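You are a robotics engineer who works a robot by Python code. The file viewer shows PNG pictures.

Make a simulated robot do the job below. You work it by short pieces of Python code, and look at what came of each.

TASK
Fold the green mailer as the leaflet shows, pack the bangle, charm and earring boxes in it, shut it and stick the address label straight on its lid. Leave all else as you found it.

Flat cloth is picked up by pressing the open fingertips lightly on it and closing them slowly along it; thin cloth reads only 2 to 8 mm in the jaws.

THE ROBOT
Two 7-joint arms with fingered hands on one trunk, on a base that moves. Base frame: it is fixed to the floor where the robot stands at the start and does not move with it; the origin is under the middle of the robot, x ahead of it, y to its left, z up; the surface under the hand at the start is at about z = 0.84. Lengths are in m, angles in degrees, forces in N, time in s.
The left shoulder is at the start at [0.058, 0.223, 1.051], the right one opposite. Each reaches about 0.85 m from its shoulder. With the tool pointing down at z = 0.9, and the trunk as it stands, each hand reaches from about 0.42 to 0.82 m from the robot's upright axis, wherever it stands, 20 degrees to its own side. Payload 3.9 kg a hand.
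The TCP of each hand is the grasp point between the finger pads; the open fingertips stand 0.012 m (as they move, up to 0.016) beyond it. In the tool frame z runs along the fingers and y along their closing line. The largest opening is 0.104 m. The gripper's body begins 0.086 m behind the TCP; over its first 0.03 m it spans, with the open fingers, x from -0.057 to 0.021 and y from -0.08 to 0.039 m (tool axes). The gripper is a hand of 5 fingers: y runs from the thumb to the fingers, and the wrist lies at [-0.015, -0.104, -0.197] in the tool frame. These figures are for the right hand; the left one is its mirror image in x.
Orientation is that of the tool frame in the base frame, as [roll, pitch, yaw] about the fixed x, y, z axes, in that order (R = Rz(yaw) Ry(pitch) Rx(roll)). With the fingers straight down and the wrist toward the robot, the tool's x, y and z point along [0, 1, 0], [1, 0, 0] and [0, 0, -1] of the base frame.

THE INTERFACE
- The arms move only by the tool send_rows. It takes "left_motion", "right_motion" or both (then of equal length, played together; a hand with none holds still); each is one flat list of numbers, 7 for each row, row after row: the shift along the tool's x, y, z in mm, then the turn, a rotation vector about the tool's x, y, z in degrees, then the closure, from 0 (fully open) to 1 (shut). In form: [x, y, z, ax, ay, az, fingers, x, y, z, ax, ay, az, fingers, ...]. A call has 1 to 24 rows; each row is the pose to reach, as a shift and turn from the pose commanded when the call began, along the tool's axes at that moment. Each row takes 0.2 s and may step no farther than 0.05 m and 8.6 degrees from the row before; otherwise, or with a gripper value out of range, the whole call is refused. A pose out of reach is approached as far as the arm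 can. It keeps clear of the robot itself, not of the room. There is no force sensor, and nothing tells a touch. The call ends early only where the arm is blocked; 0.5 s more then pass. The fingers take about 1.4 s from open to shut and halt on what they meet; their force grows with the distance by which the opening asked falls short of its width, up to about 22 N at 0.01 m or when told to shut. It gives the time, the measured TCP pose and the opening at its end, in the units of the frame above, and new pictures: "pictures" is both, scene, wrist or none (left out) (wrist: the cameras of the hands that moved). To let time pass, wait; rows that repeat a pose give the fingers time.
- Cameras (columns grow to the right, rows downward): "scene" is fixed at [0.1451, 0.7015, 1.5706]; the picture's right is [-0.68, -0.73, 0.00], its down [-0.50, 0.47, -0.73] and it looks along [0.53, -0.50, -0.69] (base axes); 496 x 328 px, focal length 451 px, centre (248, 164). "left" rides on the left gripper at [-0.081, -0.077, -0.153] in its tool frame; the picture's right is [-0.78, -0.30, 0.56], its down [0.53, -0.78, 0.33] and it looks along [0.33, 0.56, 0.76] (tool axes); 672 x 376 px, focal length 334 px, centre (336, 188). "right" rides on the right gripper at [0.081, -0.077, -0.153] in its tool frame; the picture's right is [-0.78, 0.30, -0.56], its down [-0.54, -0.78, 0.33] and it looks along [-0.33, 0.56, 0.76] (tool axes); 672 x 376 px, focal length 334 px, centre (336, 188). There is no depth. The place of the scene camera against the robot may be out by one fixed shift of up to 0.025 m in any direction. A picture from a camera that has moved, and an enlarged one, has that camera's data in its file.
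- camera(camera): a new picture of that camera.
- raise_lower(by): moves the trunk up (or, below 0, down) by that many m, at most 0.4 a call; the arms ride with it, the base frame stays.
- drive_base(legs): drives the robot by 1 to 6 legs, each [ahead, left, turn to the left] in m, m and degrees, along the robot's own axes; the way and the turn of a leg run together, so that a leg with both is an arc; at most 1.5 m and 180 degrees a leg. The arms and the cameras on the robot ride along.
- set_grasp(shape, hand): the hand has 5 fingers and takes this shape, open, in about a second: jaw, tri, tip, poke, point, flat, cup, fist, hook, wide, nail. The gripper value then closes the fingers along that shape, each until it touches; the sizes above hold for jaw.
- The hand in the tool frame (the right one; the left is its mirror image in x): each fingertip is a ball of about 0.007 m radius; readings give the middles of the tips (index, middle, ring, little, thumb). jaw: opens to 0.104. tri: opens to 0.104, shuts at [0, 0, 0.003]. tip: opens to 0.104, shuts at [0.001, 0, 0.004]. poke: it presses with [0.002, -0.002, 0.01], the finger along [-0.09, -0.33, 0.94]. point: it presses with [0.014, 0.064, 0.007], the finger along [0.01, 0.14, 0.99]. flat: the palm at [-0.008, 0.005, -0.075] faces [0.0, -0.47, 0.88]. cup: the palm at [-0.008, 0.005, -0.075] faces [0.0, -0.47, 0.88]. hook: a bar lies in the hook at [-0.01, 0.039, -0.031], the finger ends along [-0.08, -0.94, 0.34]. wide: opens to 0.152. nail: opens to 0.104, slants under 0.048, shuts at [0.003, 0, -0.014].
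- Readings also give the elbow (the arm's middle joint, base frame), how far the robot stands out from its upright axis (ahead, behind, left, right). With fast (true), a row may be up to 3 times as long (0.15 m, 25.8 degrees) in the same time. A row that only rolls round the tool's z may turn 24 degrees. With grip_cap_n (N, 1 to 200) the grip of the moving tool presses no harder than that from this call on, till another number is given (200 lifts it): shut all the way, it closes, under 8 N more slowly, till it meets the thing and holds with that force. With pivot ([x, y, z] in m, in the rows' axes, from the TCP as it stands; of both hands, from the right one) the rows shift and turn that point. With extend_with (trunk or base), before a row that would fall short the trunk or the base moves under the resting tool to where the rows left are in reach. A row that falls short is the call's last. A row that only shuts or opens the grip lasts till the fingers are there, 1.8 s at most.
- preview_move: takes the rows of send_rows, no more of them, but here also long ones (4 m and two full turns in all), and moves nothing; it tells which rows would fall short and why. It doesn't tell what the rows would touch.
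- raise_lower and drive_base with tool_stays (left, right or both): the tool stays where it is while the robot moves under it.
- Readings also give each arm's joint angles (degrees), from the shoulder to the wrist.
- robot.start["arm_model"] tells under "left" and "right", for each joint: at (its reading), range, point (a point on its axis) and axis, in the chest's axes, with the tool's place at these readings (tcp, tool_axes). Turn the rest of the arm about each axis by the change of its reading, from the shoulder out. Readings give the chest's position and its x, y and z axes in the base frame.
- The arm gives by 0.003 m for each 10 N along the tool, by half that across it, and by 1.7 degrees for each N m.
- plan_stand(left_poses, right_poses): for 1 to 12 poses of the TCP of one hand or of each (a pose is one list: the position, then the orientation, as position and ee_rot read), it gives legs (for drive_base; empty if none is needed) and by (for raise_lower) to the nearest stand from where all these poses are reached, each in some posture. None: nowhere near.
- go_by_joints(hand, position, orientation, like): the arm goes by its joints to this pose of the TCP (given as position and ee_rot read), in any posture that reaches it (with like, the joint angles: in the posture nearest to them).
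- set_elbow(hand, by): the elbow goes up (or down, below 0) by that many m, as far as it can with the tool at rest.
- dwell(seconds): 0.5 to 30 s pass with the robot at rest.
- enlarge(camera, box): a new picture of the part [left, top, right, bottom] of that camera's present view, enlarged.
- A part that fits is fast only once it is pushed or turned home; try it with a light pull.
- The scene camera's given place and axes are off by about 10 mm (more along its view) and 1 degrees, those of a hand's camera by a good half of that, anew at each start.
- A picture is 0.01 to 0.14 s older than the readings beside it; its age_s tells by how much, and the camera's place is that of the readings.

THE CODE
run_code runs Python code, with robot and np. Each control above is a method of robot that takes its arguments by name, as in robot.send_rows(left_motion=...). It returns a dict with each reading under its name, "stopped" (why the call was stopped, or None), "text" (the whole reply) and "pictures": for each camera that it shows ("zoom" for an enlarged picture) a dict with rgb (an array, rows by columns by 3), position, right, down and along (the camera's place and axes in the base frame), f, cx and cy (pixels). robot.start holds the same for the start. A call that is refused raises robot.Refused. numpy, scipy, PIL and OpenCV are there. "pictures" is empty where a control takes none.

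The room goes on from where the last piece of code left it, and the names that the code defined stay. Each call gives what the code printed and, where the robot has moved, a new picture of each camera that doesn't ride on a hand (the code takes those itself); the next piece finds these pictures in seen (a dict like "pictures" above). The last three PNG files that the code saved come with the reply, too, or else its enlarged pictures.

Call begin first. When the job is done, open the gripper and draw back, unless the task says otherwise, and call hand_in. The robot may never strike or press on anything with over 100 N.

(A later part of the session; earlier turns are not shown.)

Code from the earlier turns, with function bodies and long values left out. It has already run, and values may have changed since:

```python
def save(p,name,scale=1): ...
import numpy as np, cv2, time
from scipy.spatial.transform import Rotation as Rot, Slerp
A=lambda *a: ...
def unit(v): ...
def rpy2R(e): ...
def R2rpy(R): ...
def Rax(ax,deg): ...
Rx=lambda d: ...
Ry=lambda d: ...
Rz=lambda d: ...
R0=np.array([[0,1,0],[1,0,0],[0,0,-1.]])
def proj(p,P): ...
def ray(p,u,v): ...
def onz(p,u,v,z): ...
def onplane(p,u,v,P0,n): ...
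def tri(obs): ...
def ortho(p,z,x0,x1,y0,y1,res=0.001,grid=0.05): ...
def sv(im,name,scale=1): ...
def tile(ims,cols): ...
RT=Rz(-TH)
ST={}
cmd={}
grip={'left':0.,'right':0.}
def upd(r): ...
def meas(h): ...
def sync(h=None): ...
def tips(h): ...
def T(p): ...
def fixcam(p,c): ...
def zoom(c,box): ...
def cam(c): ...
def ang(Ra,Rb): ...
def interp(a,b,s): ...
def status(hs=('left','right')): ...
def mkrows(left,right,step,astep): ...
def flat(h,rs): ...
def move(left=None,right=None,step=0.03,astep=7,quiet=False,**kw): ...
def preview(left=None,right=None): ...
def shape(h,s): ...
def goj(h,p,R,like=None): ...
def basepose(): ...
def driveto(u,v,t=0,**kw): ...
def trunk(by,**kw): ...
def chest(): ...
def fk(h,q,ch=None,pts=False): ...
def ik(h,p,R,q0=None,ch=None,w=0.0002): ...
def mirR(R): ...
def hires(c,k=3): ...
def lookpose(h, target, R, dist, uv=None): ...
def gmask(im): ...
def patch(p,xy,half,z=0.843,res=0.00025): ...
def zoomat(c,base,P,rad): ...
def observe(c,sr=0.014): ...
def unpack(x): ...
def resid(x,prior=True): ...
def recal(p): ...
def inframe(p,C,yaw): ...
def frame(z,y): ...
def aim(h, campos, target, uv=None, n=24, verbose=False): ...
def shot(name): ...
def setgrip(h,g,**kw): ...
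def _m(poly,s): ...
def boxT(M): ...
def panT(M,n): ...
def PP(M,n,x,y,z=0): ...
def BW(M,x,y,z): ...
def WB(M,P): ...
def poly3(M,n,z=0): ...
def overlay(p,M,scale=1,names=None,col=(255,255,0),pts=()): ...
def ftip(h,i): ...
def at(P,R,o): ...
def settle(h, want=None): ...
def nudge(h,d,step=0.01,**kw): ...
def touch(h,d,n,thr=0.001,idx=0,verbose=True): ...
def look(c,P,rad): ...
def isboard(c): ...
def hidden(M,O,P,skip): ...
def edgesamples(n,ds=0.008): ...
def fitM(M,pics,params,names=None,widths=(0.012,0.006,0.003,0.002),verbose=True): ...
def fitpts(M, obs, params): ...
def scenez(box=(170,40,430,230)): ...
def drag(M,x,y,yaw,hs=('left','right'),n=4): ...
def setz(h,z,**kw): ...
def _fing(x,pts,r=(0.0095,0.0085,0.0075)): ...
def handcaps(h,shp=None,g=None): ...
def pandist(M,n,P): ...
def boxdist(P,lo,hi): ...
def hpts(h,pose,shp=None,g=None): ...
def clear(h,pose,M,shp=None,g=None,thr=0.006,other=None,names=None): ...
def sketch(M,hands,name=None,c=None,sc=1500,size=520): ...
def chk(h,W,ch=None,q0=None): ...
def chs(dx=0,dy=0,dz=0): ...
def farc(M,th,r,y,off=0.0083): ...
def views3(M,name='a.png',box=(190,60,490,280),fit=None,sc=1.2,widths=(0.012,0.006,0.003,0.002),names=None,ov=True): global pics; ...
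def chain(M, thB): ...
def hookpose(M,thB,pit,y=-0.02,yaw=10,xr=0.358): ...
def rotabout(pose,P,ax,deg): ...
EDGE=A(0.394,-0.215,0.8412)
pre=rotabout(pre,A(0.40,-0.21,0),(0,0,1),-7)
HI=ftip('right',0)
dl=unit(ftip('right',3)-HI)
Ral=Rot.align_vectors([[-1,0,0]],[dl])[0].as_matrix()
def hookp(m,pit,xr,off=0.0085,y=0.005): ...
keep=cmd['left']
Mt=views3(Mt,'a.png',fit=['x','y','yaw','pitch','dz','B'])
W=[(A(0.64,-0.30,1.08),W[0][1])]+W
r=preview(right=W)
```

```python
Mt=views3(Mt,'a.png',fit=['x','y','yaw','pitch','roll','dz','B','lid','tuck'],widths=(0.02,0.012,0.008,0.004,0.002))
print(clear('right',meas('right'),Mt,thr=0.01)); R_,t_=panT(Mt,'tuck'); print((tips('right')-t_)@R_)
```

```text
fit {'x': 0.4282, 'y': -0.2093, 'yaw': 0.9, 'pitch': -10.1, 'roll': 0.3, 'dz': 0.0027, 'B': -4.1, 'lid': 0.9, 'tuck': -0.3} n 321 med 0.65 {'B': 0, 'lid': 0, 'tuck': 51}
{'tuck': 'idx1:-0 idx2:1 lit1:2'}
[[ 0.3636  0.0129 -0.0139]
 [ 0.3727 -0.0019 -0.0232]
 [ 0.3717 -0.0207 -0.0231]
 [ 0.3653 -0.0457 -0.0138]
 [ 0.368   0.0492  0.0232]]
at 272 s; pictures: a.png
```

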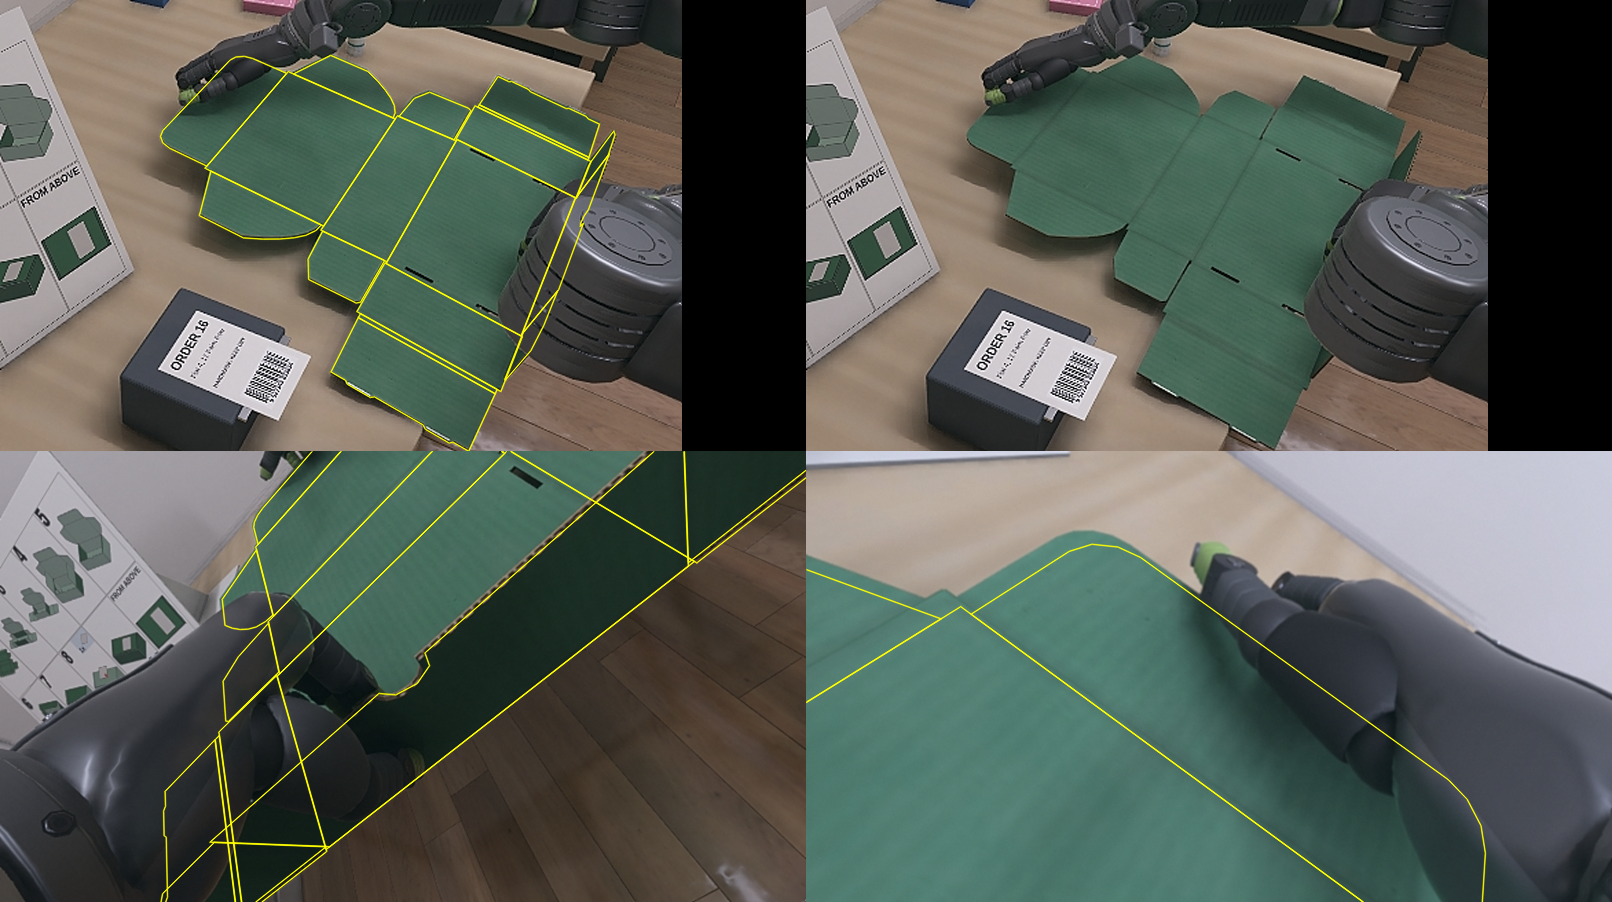

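```python
move(left=[rotabout(pre,EDGE,(0,1,0),-a) for a in(10,8,6,4,2)],step=0.003,astep=1.2)
move(left=(cmd['left'][0]+A(0.025,0,0.001),None),right=(cmd['right'][0]+A(0.025,0,0.003),None),step=0.004)
setgrip('left',0.5); 
Mu=dict(Mt,x=Mt['x']+0.026,pitch=-5,dz=0.005,B=2,lid=0,tuck=0,roll=0)
nudge('left',(0,0,0.11),step=0.015)
Mu=views3(Mu,'a.png',fit=['x','y','yaw','pitch','dz','B','lid'],widths=(0.02,0.012,0.008,0.004,0.002))
R_,t_=panT(Mu,'tuck'); print((tips('right')-t_)@R_)
```

```text
left p [ 0.3506 -0.1814  0.8757] err mm [ 0.6 -0.5 -0.5] ang 0.3 w 0.0001 q [107.4, 2.0, -95.9, 123.4, 56.2, -89.4, 104.1]
left p [ 0.3753 -0.18    0.8755] err mm [ 0.4  0.8 -1.7] ang 0.2 w 0.0001 q [107.7, 2.8, -96.4, 119.2, 56.3, -86.3, 100.5]
right p [ 0.787  -0.2013  0.859 ] err mm [ 0.1  0.6 -0. ] ang 0.3 w 0.0398 q [88.3, 30.1, -75.1, 51.0, 74.4, -44.2, 21.7]
left p [ 0.3763 -0.1794  0.9874] err mm [1.4 1.5 0.2] ang 0.2 w 0.0528 q [117.6, 4.9, -83.4, 115.5, 71.7, -90.4, 91.8]
fit {'x': 0.451, 'y': -0.2111, 'yaw': 1.3, 'pitch': -3.3, 'dz': 0.0003, 'B': 4.7, 'lid': 1.1} n 413 med 0.66 {'B': 0, 'lid': 0}
[[ 0.3654  0.0132 -0.0105]
 [ 0.3741 -0.0014 -0.0216]
 [ 0.373  -0.0201 -0.0215]
 [ 0.367  -0.0452 -0.012 ]
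 [ 0.3719  0.0496  0.0252]]
at 281 s; pictures: scene, a.png
```

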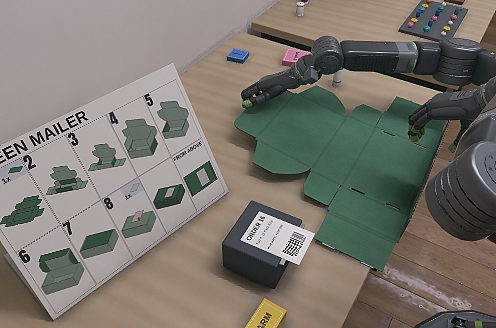

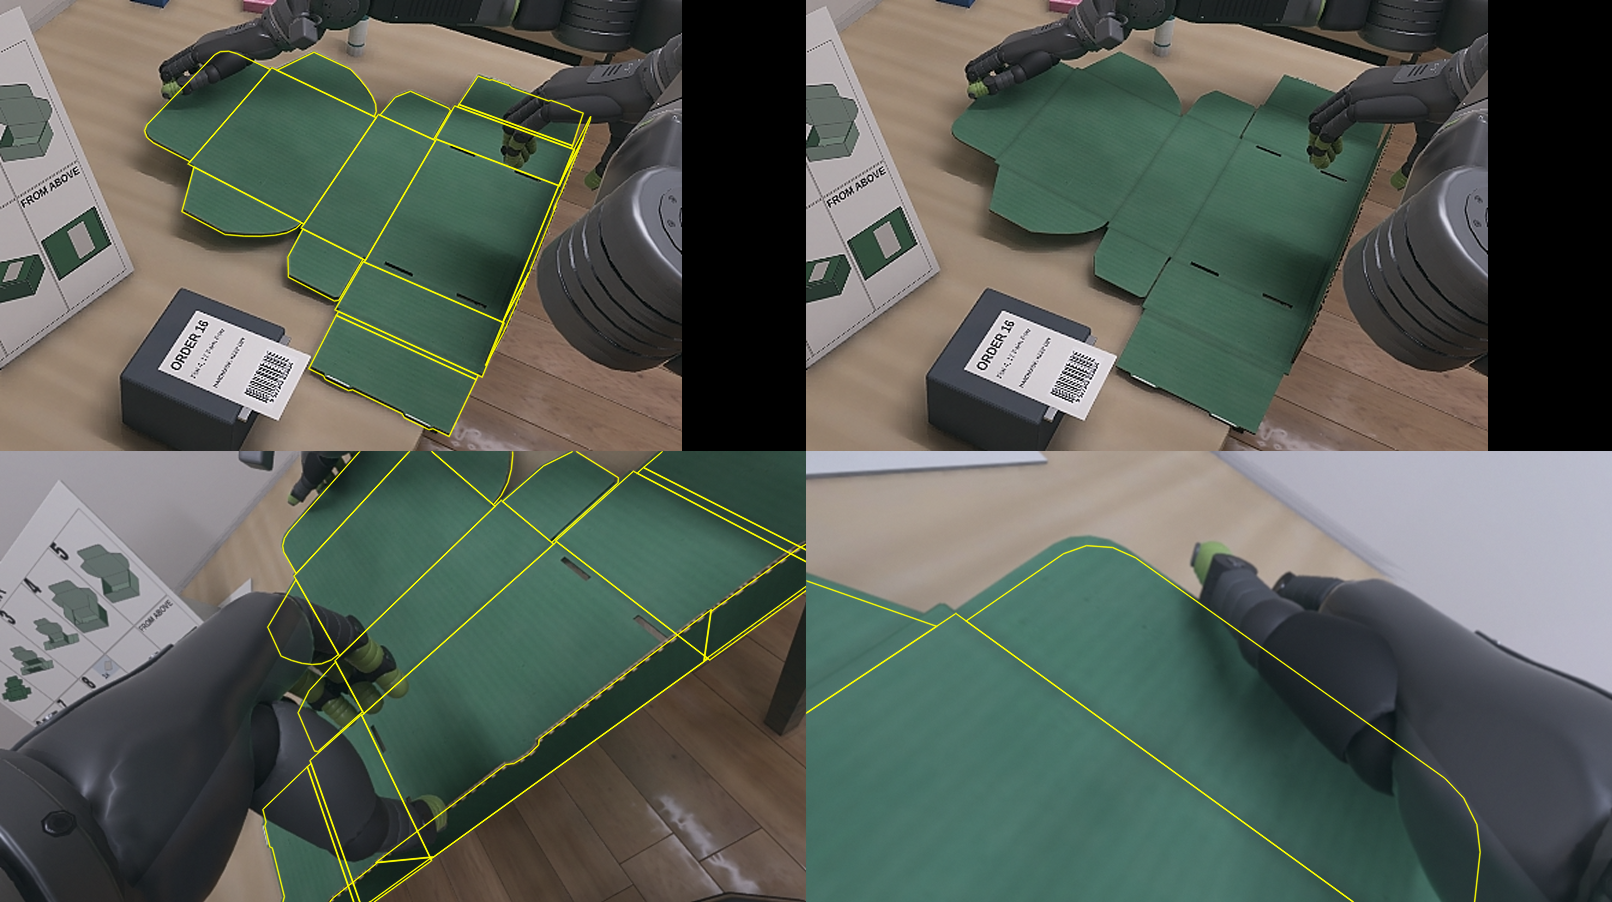

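```python
M=dict(Mu,pitch=0,dz=0,B=0,lid=0,tuck=0,roll=0)
shape('left','point'); PI=ftip('left',0); print(PI)
Rh=Rz(-10)@Ry(-3)@R0
hl=at(BW(M,0.032,-0.005,0.005),Rh,PI)
print(clear('left',hl,chain(M,122),thr=0.012)); chk('left',[hl])
move(left=(hl[0]+A(0,0,0.1),Rh)); move(left=(hl[0]+A(0,0,0.03),Rh),step=0.02); move(left=hl,step=0.006); print(WB(M,tips('left')[0]),ftip('left',0))
def chain(M,thB,k=1.0):
    el=min(1,max(0,thB/30.))*k; return dict(M,B=thB,lid=-20*el,tuck=-6*el)
WP=[hookp(chain(M,t),p,0.360,0.0105,0.013) for t,p in((15,8),(20,8),(30,9),(40,10),(50,12),(60,15))]
print(WP[0][0]-cmd['right'][0])
move(right=WP,step=0.01)
Mb=views3(chain(M,60),'a.png',fit=['x','y','yaw','B','lid','tuck'],widths=(0.02,0.012,0.008,0.004,0.002))
R_,t_=panT(Mb,'tuck'); print((tips('right')-t_)@R_); status(['left']); print(ftip('left',0))
```

```text
[-0.014   0.065  -0.0009]
{'base': 'idx2:-5 idx1:8', 'F': 'th0:10', 'table': 'idx2:-1 idx1:11'}
   [ 0.422 -0.19   0.842] [ 103.    3. -100.  110.   50.  -78.   93.] 
left p [ 0.4226 -0.1885  0.9411] err mm [ 1.   1.8 -1.3] ang 0.3 w 0.0 q [111.4, 4.0, -89.3, 109.5, 63.1, -83.0, 86.0]
left p [ 0.4226 -0.1915  0.8731] err mm [ 1.  -1.2  0.7] ang 0.3 w 0.0959 q [103.9, 3.1, -96.7, 110.2, 53.0, -79.9, 90.4]
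left p [ 0.4212 -0.1909  0.8442] err mm [-0.4 -0.6  1.8] ang 0.4 w 0.0 q [102.0, 2.7, -99.8, 110.3, 49.1, -78.5, 92.6]
[ 0.0301 -0.0046  0.0062] [-0.0137  0.0633 -0.0001]
[-0.007   0.0008 -0.0135]
right p [ 0.7088 -0.2023  1.0052] err mm [0.6 0.5 1.2] ang 0.4 w 0.04 q [98.6, 43.9, -74.4, 84.5, 62.3, -57.9, 45.8]
fit {'x': 0.4472, 'y': -0.2089, 'yaw': 1.1, 'B': 29.5, 'lid': 17.1, 'tuck': 7.9} n 287 med 1.08 {'B': 0, 'lid': 0, 'tuck': 36}
[[ 0.3608  0.0118 -0.0082]
 [ 0.3601 -0.003  -0.0221]
 [ 0.359  -0.0217 -0.021 ]
 [ 0.3593 -0.0442 -0.0096]
 [ 0.3883  0.0481  0.015 ]]
left p [ 0.4211 -0.1909  0.8445] err mm [-0.5 -0.6  2.1] ang 0.5 w 0.0 q [102.1, 2.9, -99.7, 110.5, 49.0, -78.4, 92.6]
[-0.0137  0.0633 -0.0001]
at 291 s; pictures: scene, a.png
```

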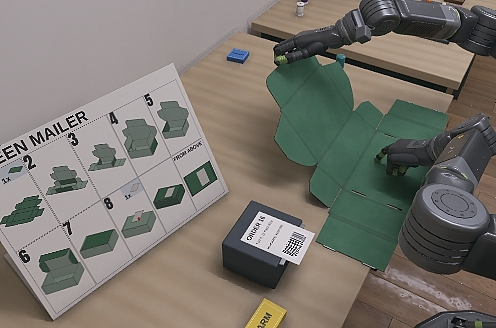

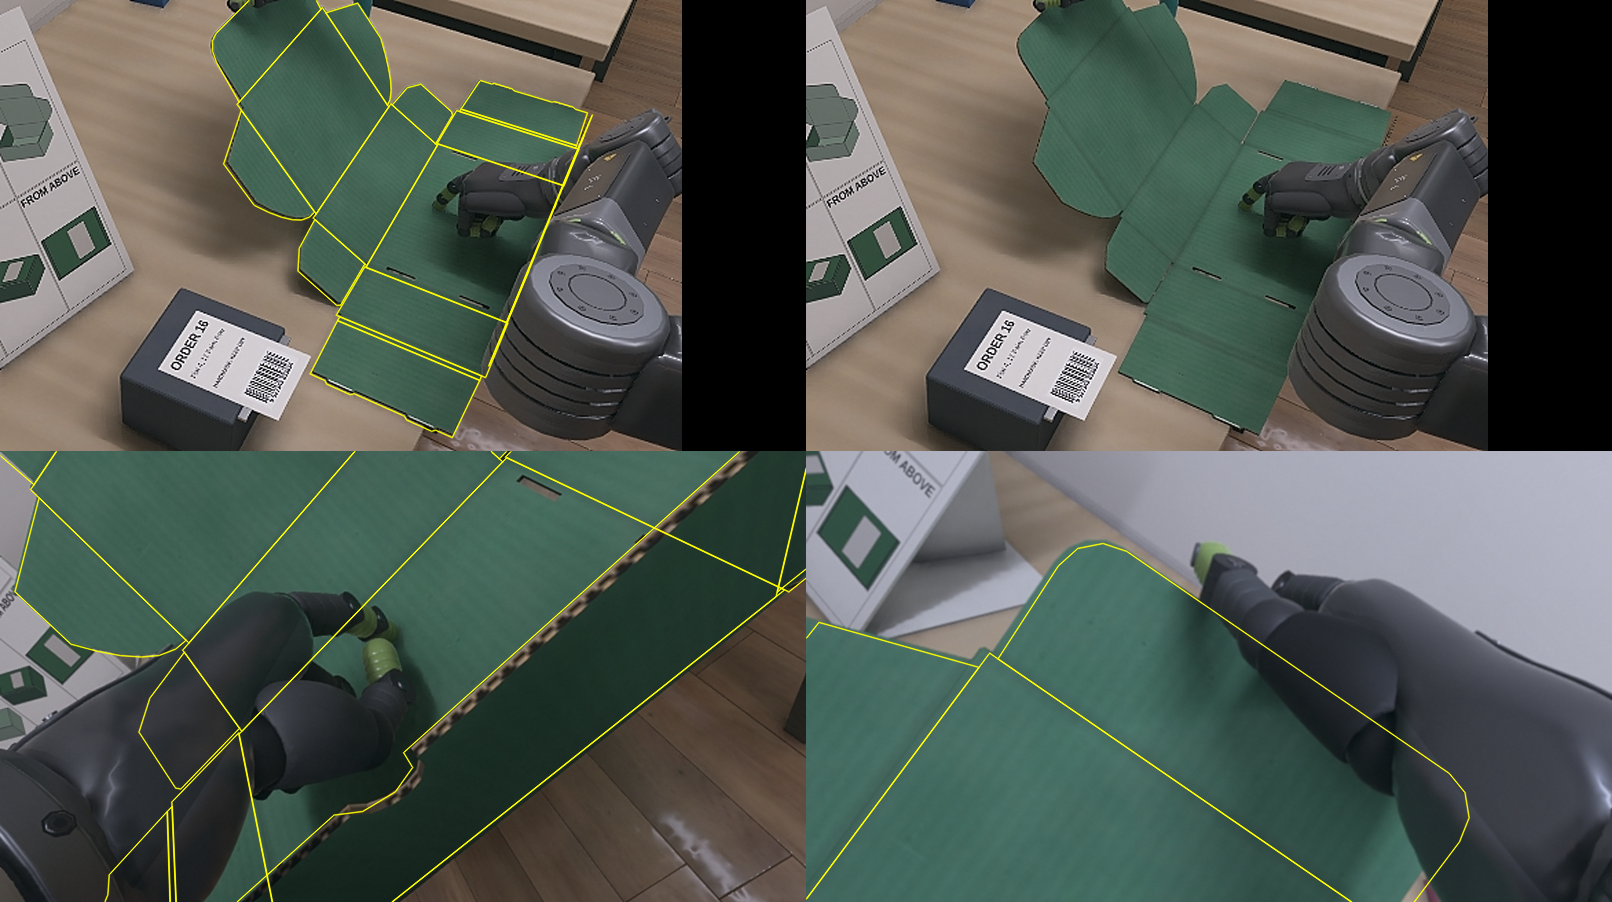

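```python
M.update(x=Mb['x'],y=Mb['y'],yaw=Mb['yaw'])
def chain(M,thB,k=1.0): return dict(M,B=thB,lid=19*k,tuck=8*k)
nudge('left',(0,0,-0.002),quiet=True)
WP=[hookp(chain(M,t),p,0.361,0.0085,0.012) for t,p in((35,17),(45,20),(55,24),(65,28),(75,33),(85,38))]
for w,t in zip(WP,(35,45,55,65,75,85)): print(clear('right',w,chain(M,t),other=hpts('left',cmd['left']),thr=0.015),clear('left',cmd['left'],chain(M,t),thr=0.01))
chk('right',WP)
move(right=WP[:4],step=0.01)
Mb=views3(chain(M,65),'a.png',box=(190,0,496,260),fit=['x','y','yaw','B','lid','tuck'],widths=(0.02,0.012,0.008,0.004,0.002))
R_,t_=panT(Mb,'tuck'); print((tips('right')-t_)@R_); status(['left']); print(ftip('left',0))
```

```text
{'tuck': 'idx2:4 lit2:5 idx1:7'} {'base': 'idx2:-7 idx1:6', 'table': 'idx2:-3 idx1:9'}
{'tuck': 'idx2:4 lit2:6 idx1:9'} {'base': 'idx2:-7 idx1:6', 'table': 'idx2:-3 idx1:9'}
{'tuck': 'idx2:4 lit2:6 idx1:11'} {'base': 'idx2:-7 idx1:6', 'table': 'idx2:-3 idx1:9'}
{'tuck': 'idx2:4 lit2:6 idx1:12'} {'base': 'idx2:-7 idx1:6', 'table': 'idx2:-3 idx1:9'}
{'tuck': 'idx2:4 lit2:6 ring2:13'} {'base': 'idx2:-7 idx1:6', 'table': 'idx2:-3 idx1:9'}
{'tuck': 'idx2:4 lit2:6 ring2:12'} {'base': 'idx2:-7 idx1:6', 'table': 'idx2:-3 idx1:9'}
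   [ 0.685 -0.203  1.029] [100.  46. -74.  91.  61. -60.  49.] 
   [ 0.647 -0.204  1.057] [102.  50. -72. 101.  58. -64.  55.] 
   [ 0.605 -0.204  1.077] [104.  53. -71. 112.  55. -68.  61.] 
   [ 0.559 -0.205  1.09 ] [105.  56. -70. 123.  52. -73.  67.] 
   [ 0.513 -0.206  1.094] [106.  59. -69. 134.  47. -78.  73.] 
   [ 0.467 -0.207  1.089] [106.  59. -67. 143.  45. -84.  78.] SHORT 0.006 1.6
right p [ 0.559  -0.2034  1.0912] err mm [-0.4  1.9  1.4] ang 0.2 w 0.04 q [107.7, 56.5, -71.4, 122.5, 52.7, -72.5, 67.6]
fit {'x': 0.4466, 'y': -0.2069, 'yaw': 1.3, 'B': 63.5, 'lid': 21.2, 'tuck': 3.9} n 262 med 0.81 {'B': 0, 'lid': 0, 'tuck': 44}
[[ 0.3626  0.011  -0.0059]
 [ 0.3593 -0.0037 -0.0175]
 [ 0.3586 -0.0224 -0.016 ]
 [ 0.3629 -0.0449 -0.0054]
 [ 0.3991  0.0473  0.007 ]]
left p [ 0.4215 -0.1905  0.8438] err mm [-0.1 -0.2  3.4] ang 0.8 w 0.0962 q [102.9, 3.0, -99.9, 110.8, 49.1, -78.2, 93.0]
[-0.0137  0.0633 -0.0001]
at 296 s; pictures: scene, a.png
```

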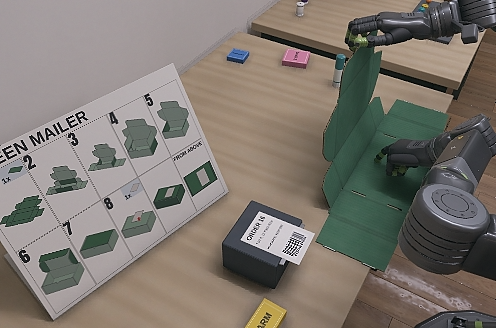

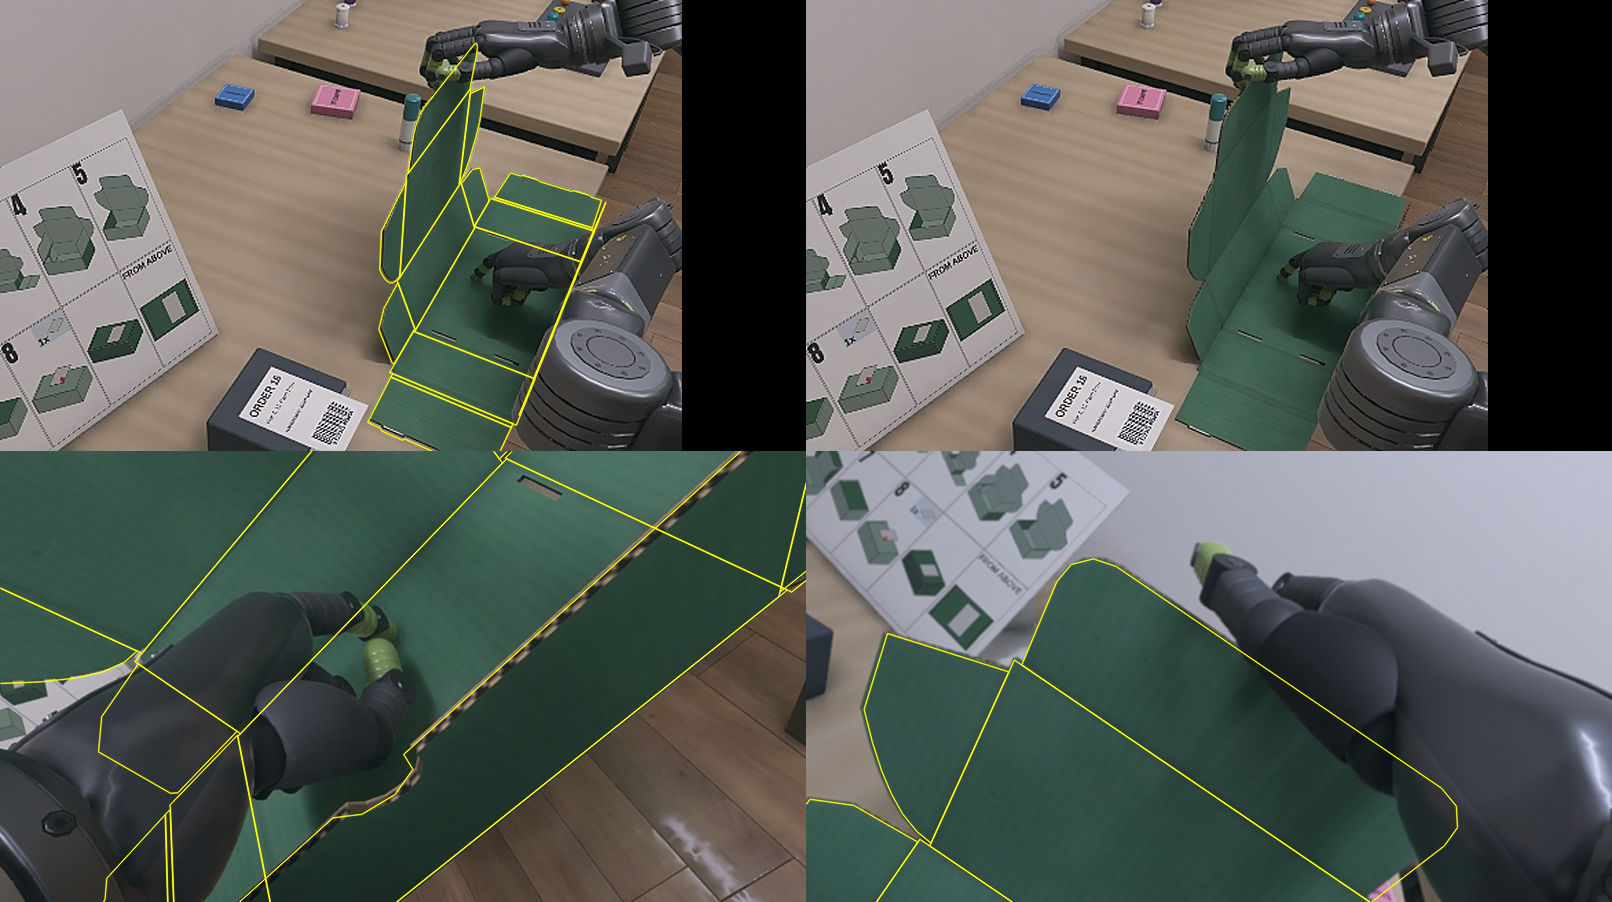

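```python
kl,kr=cmd['left'],cmd['right']
r=upd(robot.drive_base(legs=[[-0.11,-0.02,-13]],tool_stays='both')); print(r['stopped'],basepose()); sync(); print(kl[0]-cmd['left'][0],kr[0]-cmd['right'][0]); status()
M.update(x=Mb['x'],y=Mb['y'],yaw=Mb['yaw'])
def chain(M,thB,k=1.0): return dict(M,B=thB,lid=21*k,tuck=5*k)
nudge('left',(0,0,-0.001))
WP=[hookp(chain(M,t),p,0.361,0.006,0.012) for t,p in((70,30),(80,33),(90,36))]
for w,t in zip(WP,(70,80,90)): print(clear('right',w,chain(M,t),other=hpts('left',cmd['left']),thr=0.015),clear('left',cmd['left'],chain(M,t),thr=0.01))
chk('right',WP)
```

```text
None [-0.114  -0.1856  0.1   ]
[-0.0036  0.0004 -0.0038] [-0.0033 -0.0014 -0.0005]
left p [ 0.4252 -0.1907  0.8442] err mm [0. 0. 0.] ang 0.0 w 0.0962 q [102.3, 21.9, -101.3, 104.2, 50.1, -69.8, 83.2]
right p [ 0.5627 -0.2039  1.0903] err mm [0. 0. 0.] ang 0.0 w 0.0401 q [105.0, 25.5, -74.4, 84.9, 51.9, -56.7, 52.6]
left p [ 0.4251 -0.1907  0.8446] err mm [-0.1  0.   1.4] ang 0.3 w 0.0962 q [102.3, 22.0, -101.2, 104.6, 49.6, -69.9, 83.5]
{'tuck': 'idx2:2 lit2:3 lit1:10'} {'base': 'idx2:-3 idx1:10', 'table': 'idx2:1'}
{'tuck': 'idx2:2 lit2:3 ring2:10'} {'base': 'idx2:-3 idx1:10', 'table': 'idx2:1'}
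{'tuck': 'idx2:2 lit2:3 ring2:9'} {'base': 'idx2:-3 idx1:10', 'table': 'idx2:1'}
   [ 0.529 -0.204  1.093] [104.  29. -74.  95.  48. -59.  58.] 
   [ 0.481 -0.205  1.092] [103.  33. -73. 108.  42. -65.  65.] 
   [ 0.435 -0.206  1.082] [102.  36. -73. 120.  36. -70.  72.]
at 300 s; pictures: scene
```

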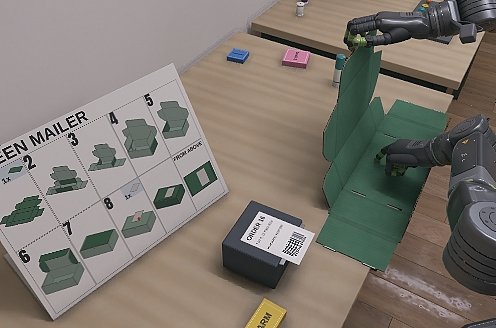

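```python
import re,ast
def _pv(h,row):
    t=robot.preview_move(**{h+'_motion':[float(x) for x in row]+[0.,0.,0.,float(grip[h])]})['text']
    return np.array(ast.literal_eval(re.search(r'fingertips at the last pose[^:]*: (\[\[.*?\]\])',t).group(1)))@RT.T
def truecmd(h,set_=True):
    a=_pv(h,[0,0,0]); x=(_pv(h,[1000,0,0])-a).mean(0); z=(_pv(h,[0,0,1000])-a).mean(0)
    R=Rot.align_vectors([x,z],[[1,0,0],[0,0,1]])[0].as_matrix(); p=(a-np.array(ST[h+'_fingertips'])@R.T).mean(0)
    print(h,'true-cmd mm',np.round((p-cmd[h][0])*1000,1),'deg %.2f'%ang(R,cmd[h][1]))
    if set_: cmd[h]=(p,R)
t=time.time(); truecmd('left');truecmd('right'); print(time.time()-t); status()
```

```text
left true-cmd mm [-1.5 -0.4 -0.9] deg 0.12
right true-cmd mm [-1.3 -1.9  0.4] deg 0.06
4.438887357711792
left p [ 0.4251 -0.1907  0.8446] err mm [1.4 0.4 2.3] ang 0.2 w 0.0962 q [102.3, 22.0, -101.2, 104.6, 49.6, -69.9, 83.5]
right p [ 0.5626 -0.2042  1.0905] err mm [ 1.2  1.6 -0.2] ang 0.1 w 0.04 q [105.0, 25.6, -74.3, 85.2, 51.8, -56.9, 52.8]
at 300 s; pictures: scene
```

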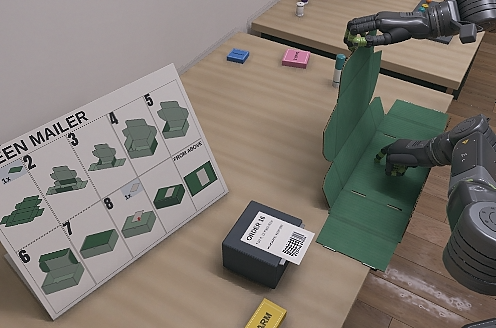

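```python
def sync(h=None):
    for k in ([h] if h else ['left','right']):
        cmd[k]=meas(k); truecmd(k)
setz('left',0.8402,quiet=True)
move(right=WP,step=0.01)
SB=(190,0,496,260)
Mb=views3(chain(M,90),'a.png',box=SB,fit=['x','y','yaw','B','lid','tuck'],widths=(0.02,0.012,0.008,0.004,0.002))
M.update(x=Mb['x'],y=Mb['y'],yaw=Mb['yaw'])
WP=[hookp(chain(M,t,k),p,0.361,0.007,0.012) for t,k,p in((82,0.75,33),(75,0.5,30),(67,0.25,25),(60,0,20),(54,-0.15,18))]
move(right=WP,step=0.015)
m=chain(M,54,-0.15)
move(right=[hookp(m,18,0.40,0.012,0.012),(hookp(m,18,0.40,0.012,0.012)[0]+A(0,0,0.06),None)],step=0.015)
M=views3(chain(M,58,-0.05),'b.png',box=SB,fit=['x','y','yaw','B','lid','tuck'],widths=(0.02,0.012,0.008,0.004,0.002))
```

```text
right p [ 0.4346 -0.2055  1.0822] err mm [-0.2  0.2  0.1] ang 0.1 w 0.04 q [102.5, 35.7, -73.6, 119.6, 36.2, -70.3, 72.6]
fit {'x': 0.4467, 'y': -0.2084, 'yaw': 1.4, 'B': 91.5, 'lid': 19.1, 'tuck': 4.9} n 269 med 0.77 {'B': 0, 'lid': 0, 'tuck': 41}
right p [ 0.682  -0.1997  1.0344] err mm [ 0.5  1.4 -0.6] ang 0.3 w 0.04 q [103.8, 1.0, -68.1, 26.9, 73.8, -47.5, 11.5]
right p [ 0.6893 -0.1996  1.0423] err mm [-21.    0.8 -79.4] ang 0.3 w 0.04 q [109.2, -10.3, -59.2, 1.1, 78.0, -46.1, -6.8]
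fit {'x': 0.4463, 'y': -0.2074, 'yaw': 1.3, 'B': 50.5, 'lid': 8.7, 'tuck': 2.4} n 272 med 1.03 {'B': 0, 'lid': 0, 'tuck': 45}
at 311 s; pictures: scene, a.png, b.png
```

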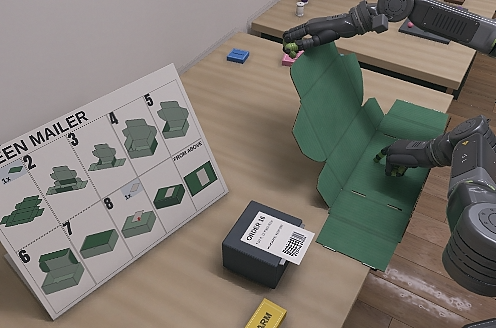

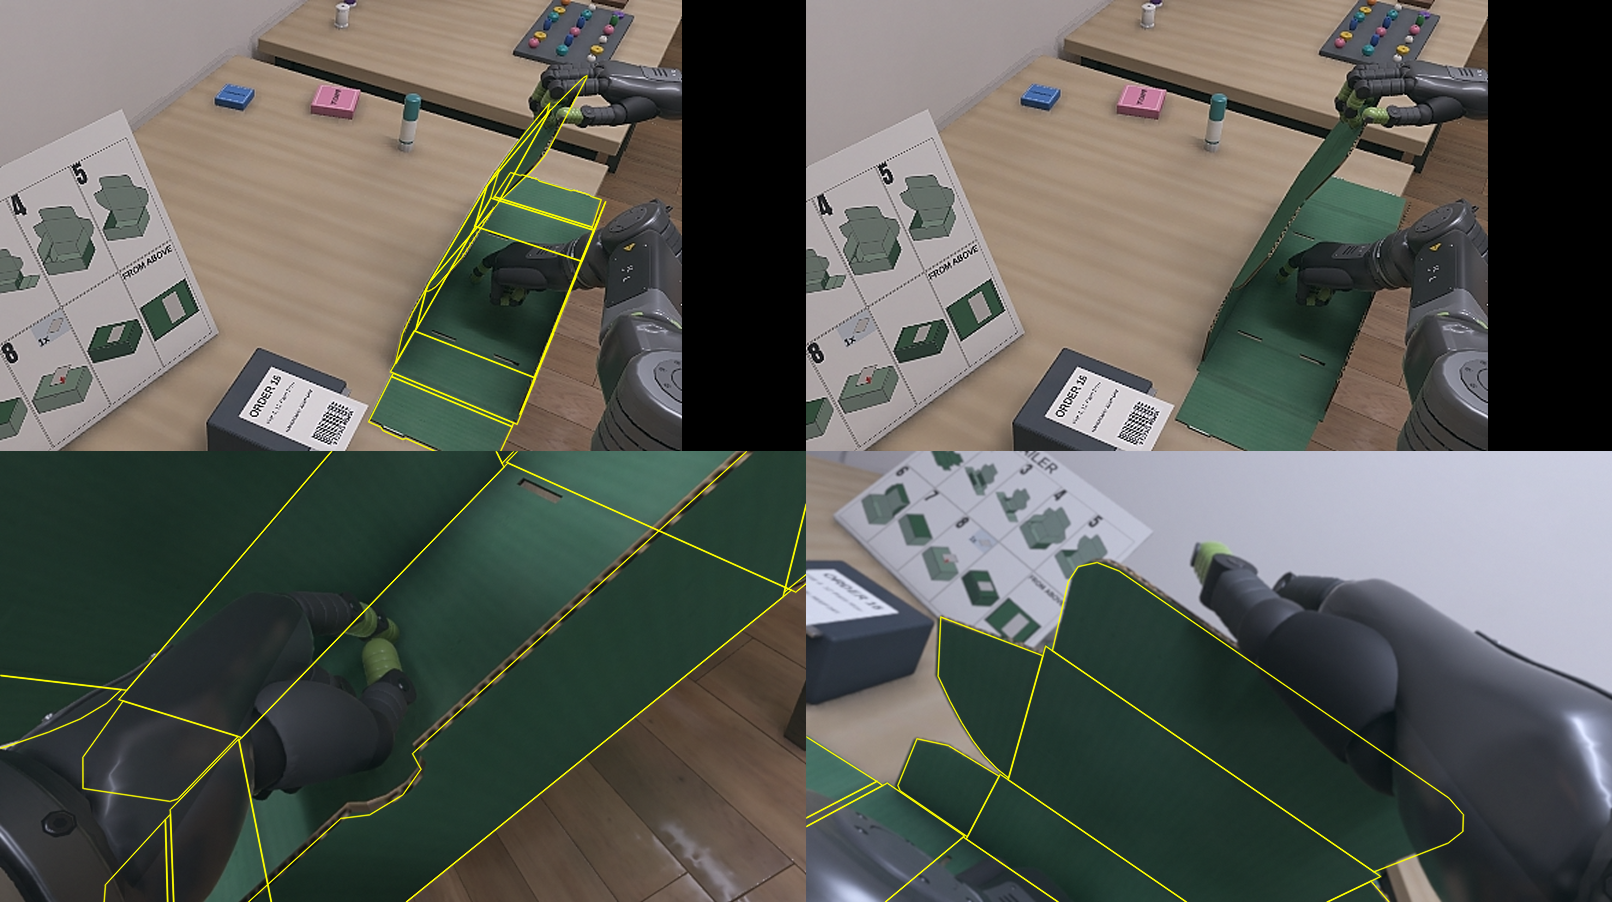

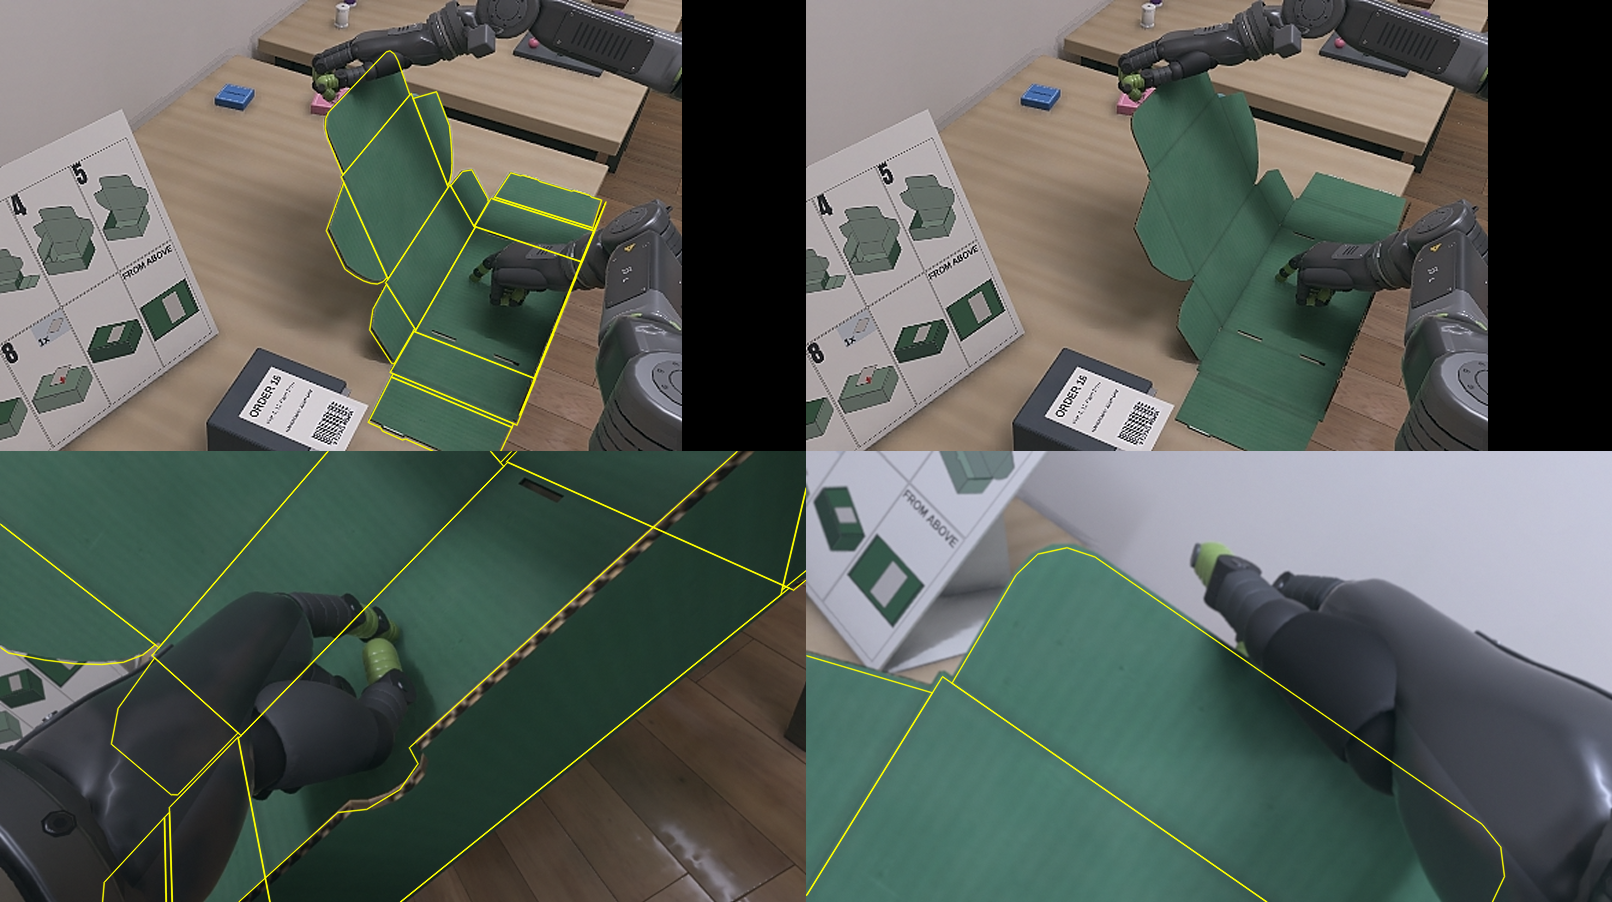

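```python
def move(left=None,right=None,step=0.03,astep=7,quiet=False,**kw):
    rows=mkrows(left,right,step,astep); hs=list(rows); n=len(rows[hs[0]]); i=0
    while i<n:
        j=min(n,i+20)
        r=upd(robot.send_rows(**{h+'_motion':flat(h,rows[h][i:j]) for h in hs},**kw))
        for h in hs: cmd[h]=rows[h][j-1][:2]; grip[h]=rows[h][j-1][2]
        extra=[l for l in r['text'].split('\n') if not re.match(r'(clock|left_|right_|trunk travel|robot x|stands out|chest )',l) and l.strip()]
        if extra: print('NOTE',extra)
        if r['stopped'] or 'short' in r['text'] or any(np.linalg.norm(meas(h)[0]-cmd[h][0])>0.02 for h in hs):
            print('STOPPED',r['stopped']); status(hs)
            for h in hs: sync(h)
            raise RuntimeError('move ended early')
        i=j
    if not quiet: status(hs)
    return True
sync('right'); status()
R_,t_=panT(M,'tuck'); print((tips('right')-t_)@R_)
r=upd(robot.drive_base(legs=[[0.05,0,0]],tool_stays='both')); print(r['stopped'],basepose()); sync(); status()
up=R_[:,0]
move(right=[(cmd['right'][0]+up*0.035,None),(cmd['right'][0]+up*0.035+A(-0.02,0,0.05),None)],step=0.012)
M=views3(M,'a.png',box=SB,fit=['x','y','yaw','B','lid','tuck'],widths=(0.02,0.012,0.008,0.004,0.002))
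```

```text
right true-cmd mm [-0.6 -1.6 -0.8] deg 0.26
left p [ 0.4242 -0.1891  0.8436] err mm [0.5 2.  3.4] ang 0.6 w 0.0 q [102.2, 22.0, -101.3, 104.7, 49.1, -69.9, 83.7]
right p [ 0.6893 -0.1996  1.0423] err mm [0.6 1.6 0.8] ang 0.3 w 0.04 q [109.2, -10.3, -59.2, 1.1, 78.0, -46.1, -6.8]
[[ 0.3676  0.0119 -0.0387]
 [ 0.3665 -0.0024 -0.052 ]
 [ 0.3655 -0.0211 -0.0509]
 [ 0.3667 -0.0436 -0.0397]
 [ 0.3981  0.0478 -0.0186]]
None [-0.1138 -0.1855  0.1   ]
left true-cmd mm [ 0.2 -2.3 -1. ] deg 0.11
right true-cmd mm [-0.1  0.1  0.3] deg 0.15
left p [ 0.4245 -0.1893  0.8435] err mm [-0.2  2.3  1. ] ang 0.1 w 0.0 q [102.2, 22.0, -101.2, 104.6, 49.2, -69.9, 83.7]
right p [ 0.6896 -0.2001  1.0422] err mm [ 0.1 -0.1 -0.3] ang 0.1 w 0.04 q [109.2, -10.3, -59.2, 1.1, 77.9, -46.1, -6.7]
NOTE ['right hand out of reach, approached as far as the arm can: row 1 (row 1: the arm is stretched; short by 0.011 m and 0.0 degrees)', "right joints allow a turn about the tool's z of: [0.0, 0.0]"]
STOPPED None
right p [ 0.69   -0.1995  1.043 ] err mm [  4.    0.1 -80.3] ang 0.1 w 0.04 q [108.9, -9.6, -59.7, 2.9, 77.4, -46.3, -5.3]
right true-cmd mm [-0.1 -0.9 -0.3] deg 0.16
Traceback (most recent call last):
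  File "code53", line 21, in <module>
    move(right=[(cmd['right'][0]+up*0.035,None),(cmd['right'][0]+up*0.035+A(-0.02,0,0.05),None)],step=0.012)
    ~~~~^^^^^^^^^^^^^^^^^^^^^^^^^^^^^^^^^^^^^^^^^^^^^^^^^^^^^^^^^^^^^^^^^^^^^^^^^^^^^^^^^^^^^^^^^^^^^^^^^^^^
  File "code53", line 13, in move
    raise RuntimeError('move ended early')
RuntimeError: move ended early
at 312 s; pictures: scene
```

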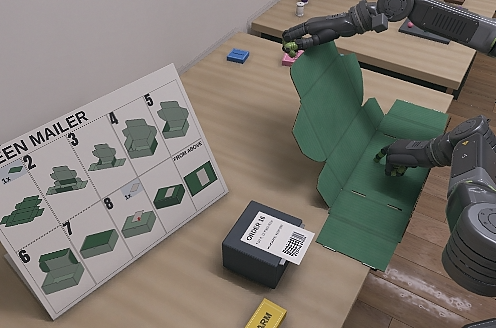

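```python
nudge('right',(-0.012,0,0))
trunk(0.07,tool_stays='left'); status()
M=views3(M,'a.png',box=SB,fit=['x','y','yaw','B','lid','tuck'],widths=(0.03,0.02,0.012,0.008,0.004,0.002))
```

```text
NOTE ["right joints allow a turn about the tool's z of: [30.0, -10.0]"]
right p [ 0.678  -0.2001  1.044 ] err mm [0.1 0.3 1.3] ang 0.2 w 0.04 q [104.2, 2.1, -66.0, 29.8, 70.9, -49.7, 13.4]
left true-cmd mm [-0.2 -0.2 -0.5] deg 0.23
right true-cmd mm [-0.1 -1.4  1.2] deg 0.18
chest [-0.0677, -0.213, 1.1478] [-0.262, 0.13] None
left p [ 0.4249 -0.1912  0.843 ] err mm [0.2 0.2 0.5] ang 0.2 w 0.0 q [90.5, 19.4, -106.5, 96.3, 41.2, -62.1, 85.6]
right p [ 0.6675 -0.1991  1.1405] err mm [ 0.1  1.4 -1.2] ang 0.2 w 0.04 q [104.0, -9.0, -37.1, 6.1, 53.9, -47.5, -4.4]
fit {'x': 0.4467, 'y': -0.2083, 'yaw': 1.3, 'B': 50.7, 'lid': 8.4, 'tuck': 0.1} n 297 med 0.91 {'B': 0, 'lid': 0, 'tuck': 70}
at 315 s; pictures: scene, a.png
```

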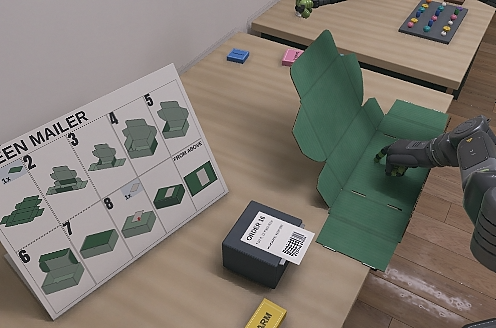

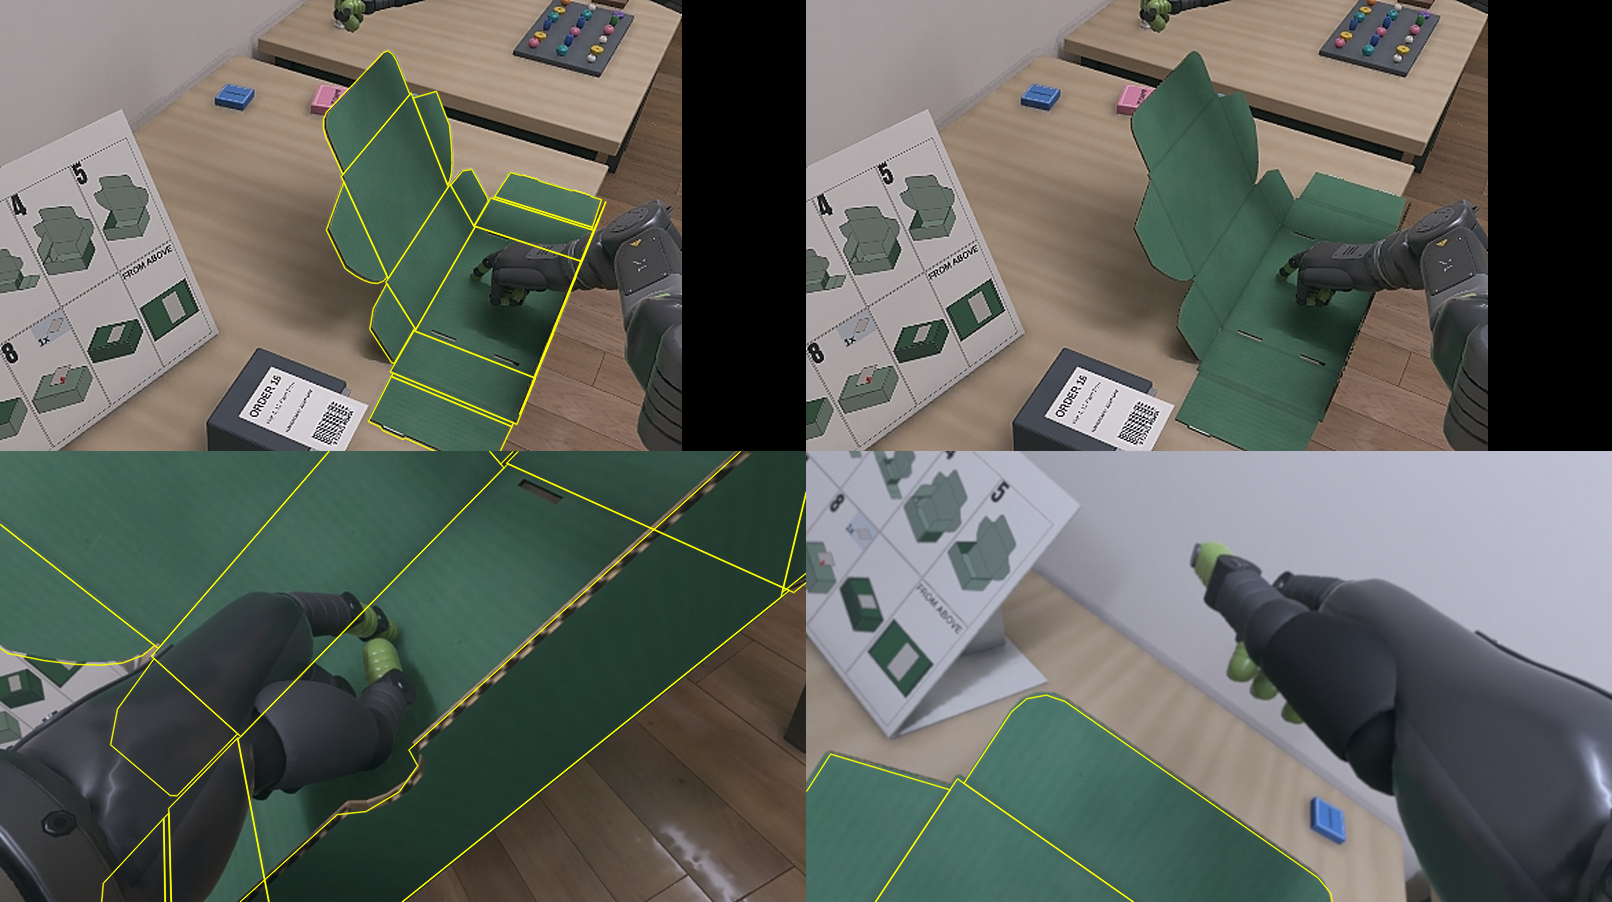

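```python
def move(left=None,right=None,step=0.03,astep=7,quiet=False,**kw):
    rows=mkrows(left,right,step,astep); hs=list(rows); n=len(rows[hs[0]]); i=0
    while i<n:
        j=min(n,i+20)
        r=upd(robot.send_rows(**{h+'_motion':flat(h,rows[h][i:j]) for h in hs},**kw))
        for h in hs: cmd[h]=rows[h][j-1][:2]; grip[h]=rows[h][j-1][2]
        extra=[l for l in r['text'].split('\n') if not re.match(r'(clock|left_|right_|trunk travel|robot x|stands out|chest |left joints allow|right joints allow)',l) and l.strip()]
        if extra: print('NOTE',extra)
        if r['stopped'] or 'out of reach' in r['text'] or any(np.linalg.norm(meas(h)[0]-cmd[h][0])>0.02 for h in hs):
            print('STOPPED',r['stopped']); status(hs)
            for h in hs: sync(h)
            raise RuntimeError('move ended early')
        i=j
    if not quiet: status(hs)
    return True
nudge('left',(0,0,0.13),step=0.02,quiet=True)
move(right=(A(0.55,-0.25,1.2),None))
trunk(-0.07)
shape('left','jaw')
hl=(BW(M,0.006,0.245,0.0065),Rz(-32)@R0)
for t in(90,105,120): print(t,clear('left',hl,chain(M,t),'jaw',0,thr=0.02))
move(left=[(A(0.40,-0.05,1.0),hl[1]),(hl[0]+A(0,0,0.1),hl[1])])
driveto(-0.075,-0.17,0)
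move(left=(hl[0]+A(0,0,0.1),hl[1]))
M=views3(M,'a.png',box=SB,fit=['x','y','yaw','B','lid','tuck'])
```

```text
right p [ 0.5507 -0.2501  1.1989] err mm [ 0.7 -0.1 -1.1] ang 0.1 w 0.04 q [87.0, 13.5, -35.0, 73.8, 44.5, -80.0, 24.5]
left true-cmd mm [ 0.6 -0.5 -2. ] deg 0.15
right true-cmd mm [ 1.7  0.5 -3.1] deg 0.25
chest [-0.0444, -0.2076, 1.0765] [-0.192, 0.2] None
90 {'eBL': 'mid1:19', 'oL': 'idx2:0 idx1:8 mid2:13', 'sL': 'idx2:-5 idx1:7 mid2:7', 'iL': 'mid2:-7 idx2:-6 th2:-6', 'table': 'mid2:-4 idx2:-3 th2:-3'}
105 {'eBL': 'mid1:18 idx1:18 mid0:18', 'oL': 'idx2:0 idx1:8 mid2:13', 'sL': 'idx2:-5 idx1:7 mid2:7', 'iL': 'mid2:-7 idx2:-6 th2:-6', 'table': 'mid2:-4 idx2:-3 th2:-3'}
120 {'eBL': 'idx1:13 idx0:14 idx2:15', 'oL': 'idx2:0 idx1:8 mid2:13', 'sL': 'idx2:-5 idx1:7 mid2:7', 'iL': 'mid2:-7 idx2:-6 th2:-6', 'table': 'mid2:-4 idx2:-3 th2:-3'}
left p [0.4462 0.0367 0.9485] err mm [-0.8 -0.1  0.3] ang 0.2 w 0.0998 q [77.4, 48.0, -45.7, 99.3, 72.4, -83.4, 9.7]
left true-cmd mm [ 1.3  0.3 -0.8] deg 0.06
right true-cmd mm [ 0.7  0.9 -0.7] deg 0.12
base [-0.0794 -0.173  -0.4   ] None
left p [0.4466 0.037  0.9477] err mm [-0.4  0.2 -0.5] ang 0.0 w 0.0998 q [75.3, 50.9, -44.6, 109.4, 72.7, -84.7, 16.8]
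fit {'x': 0.4378, 'y': -0.2081, 'yaw': 1.7, 'B': 50.6, 'lid': 8.2, 'tuck': 2.0} n 374 med 0.88 {'B': 0, 'lid': 0, 'tuck': 71}
at 328 s; pictures: scene, a.png
```

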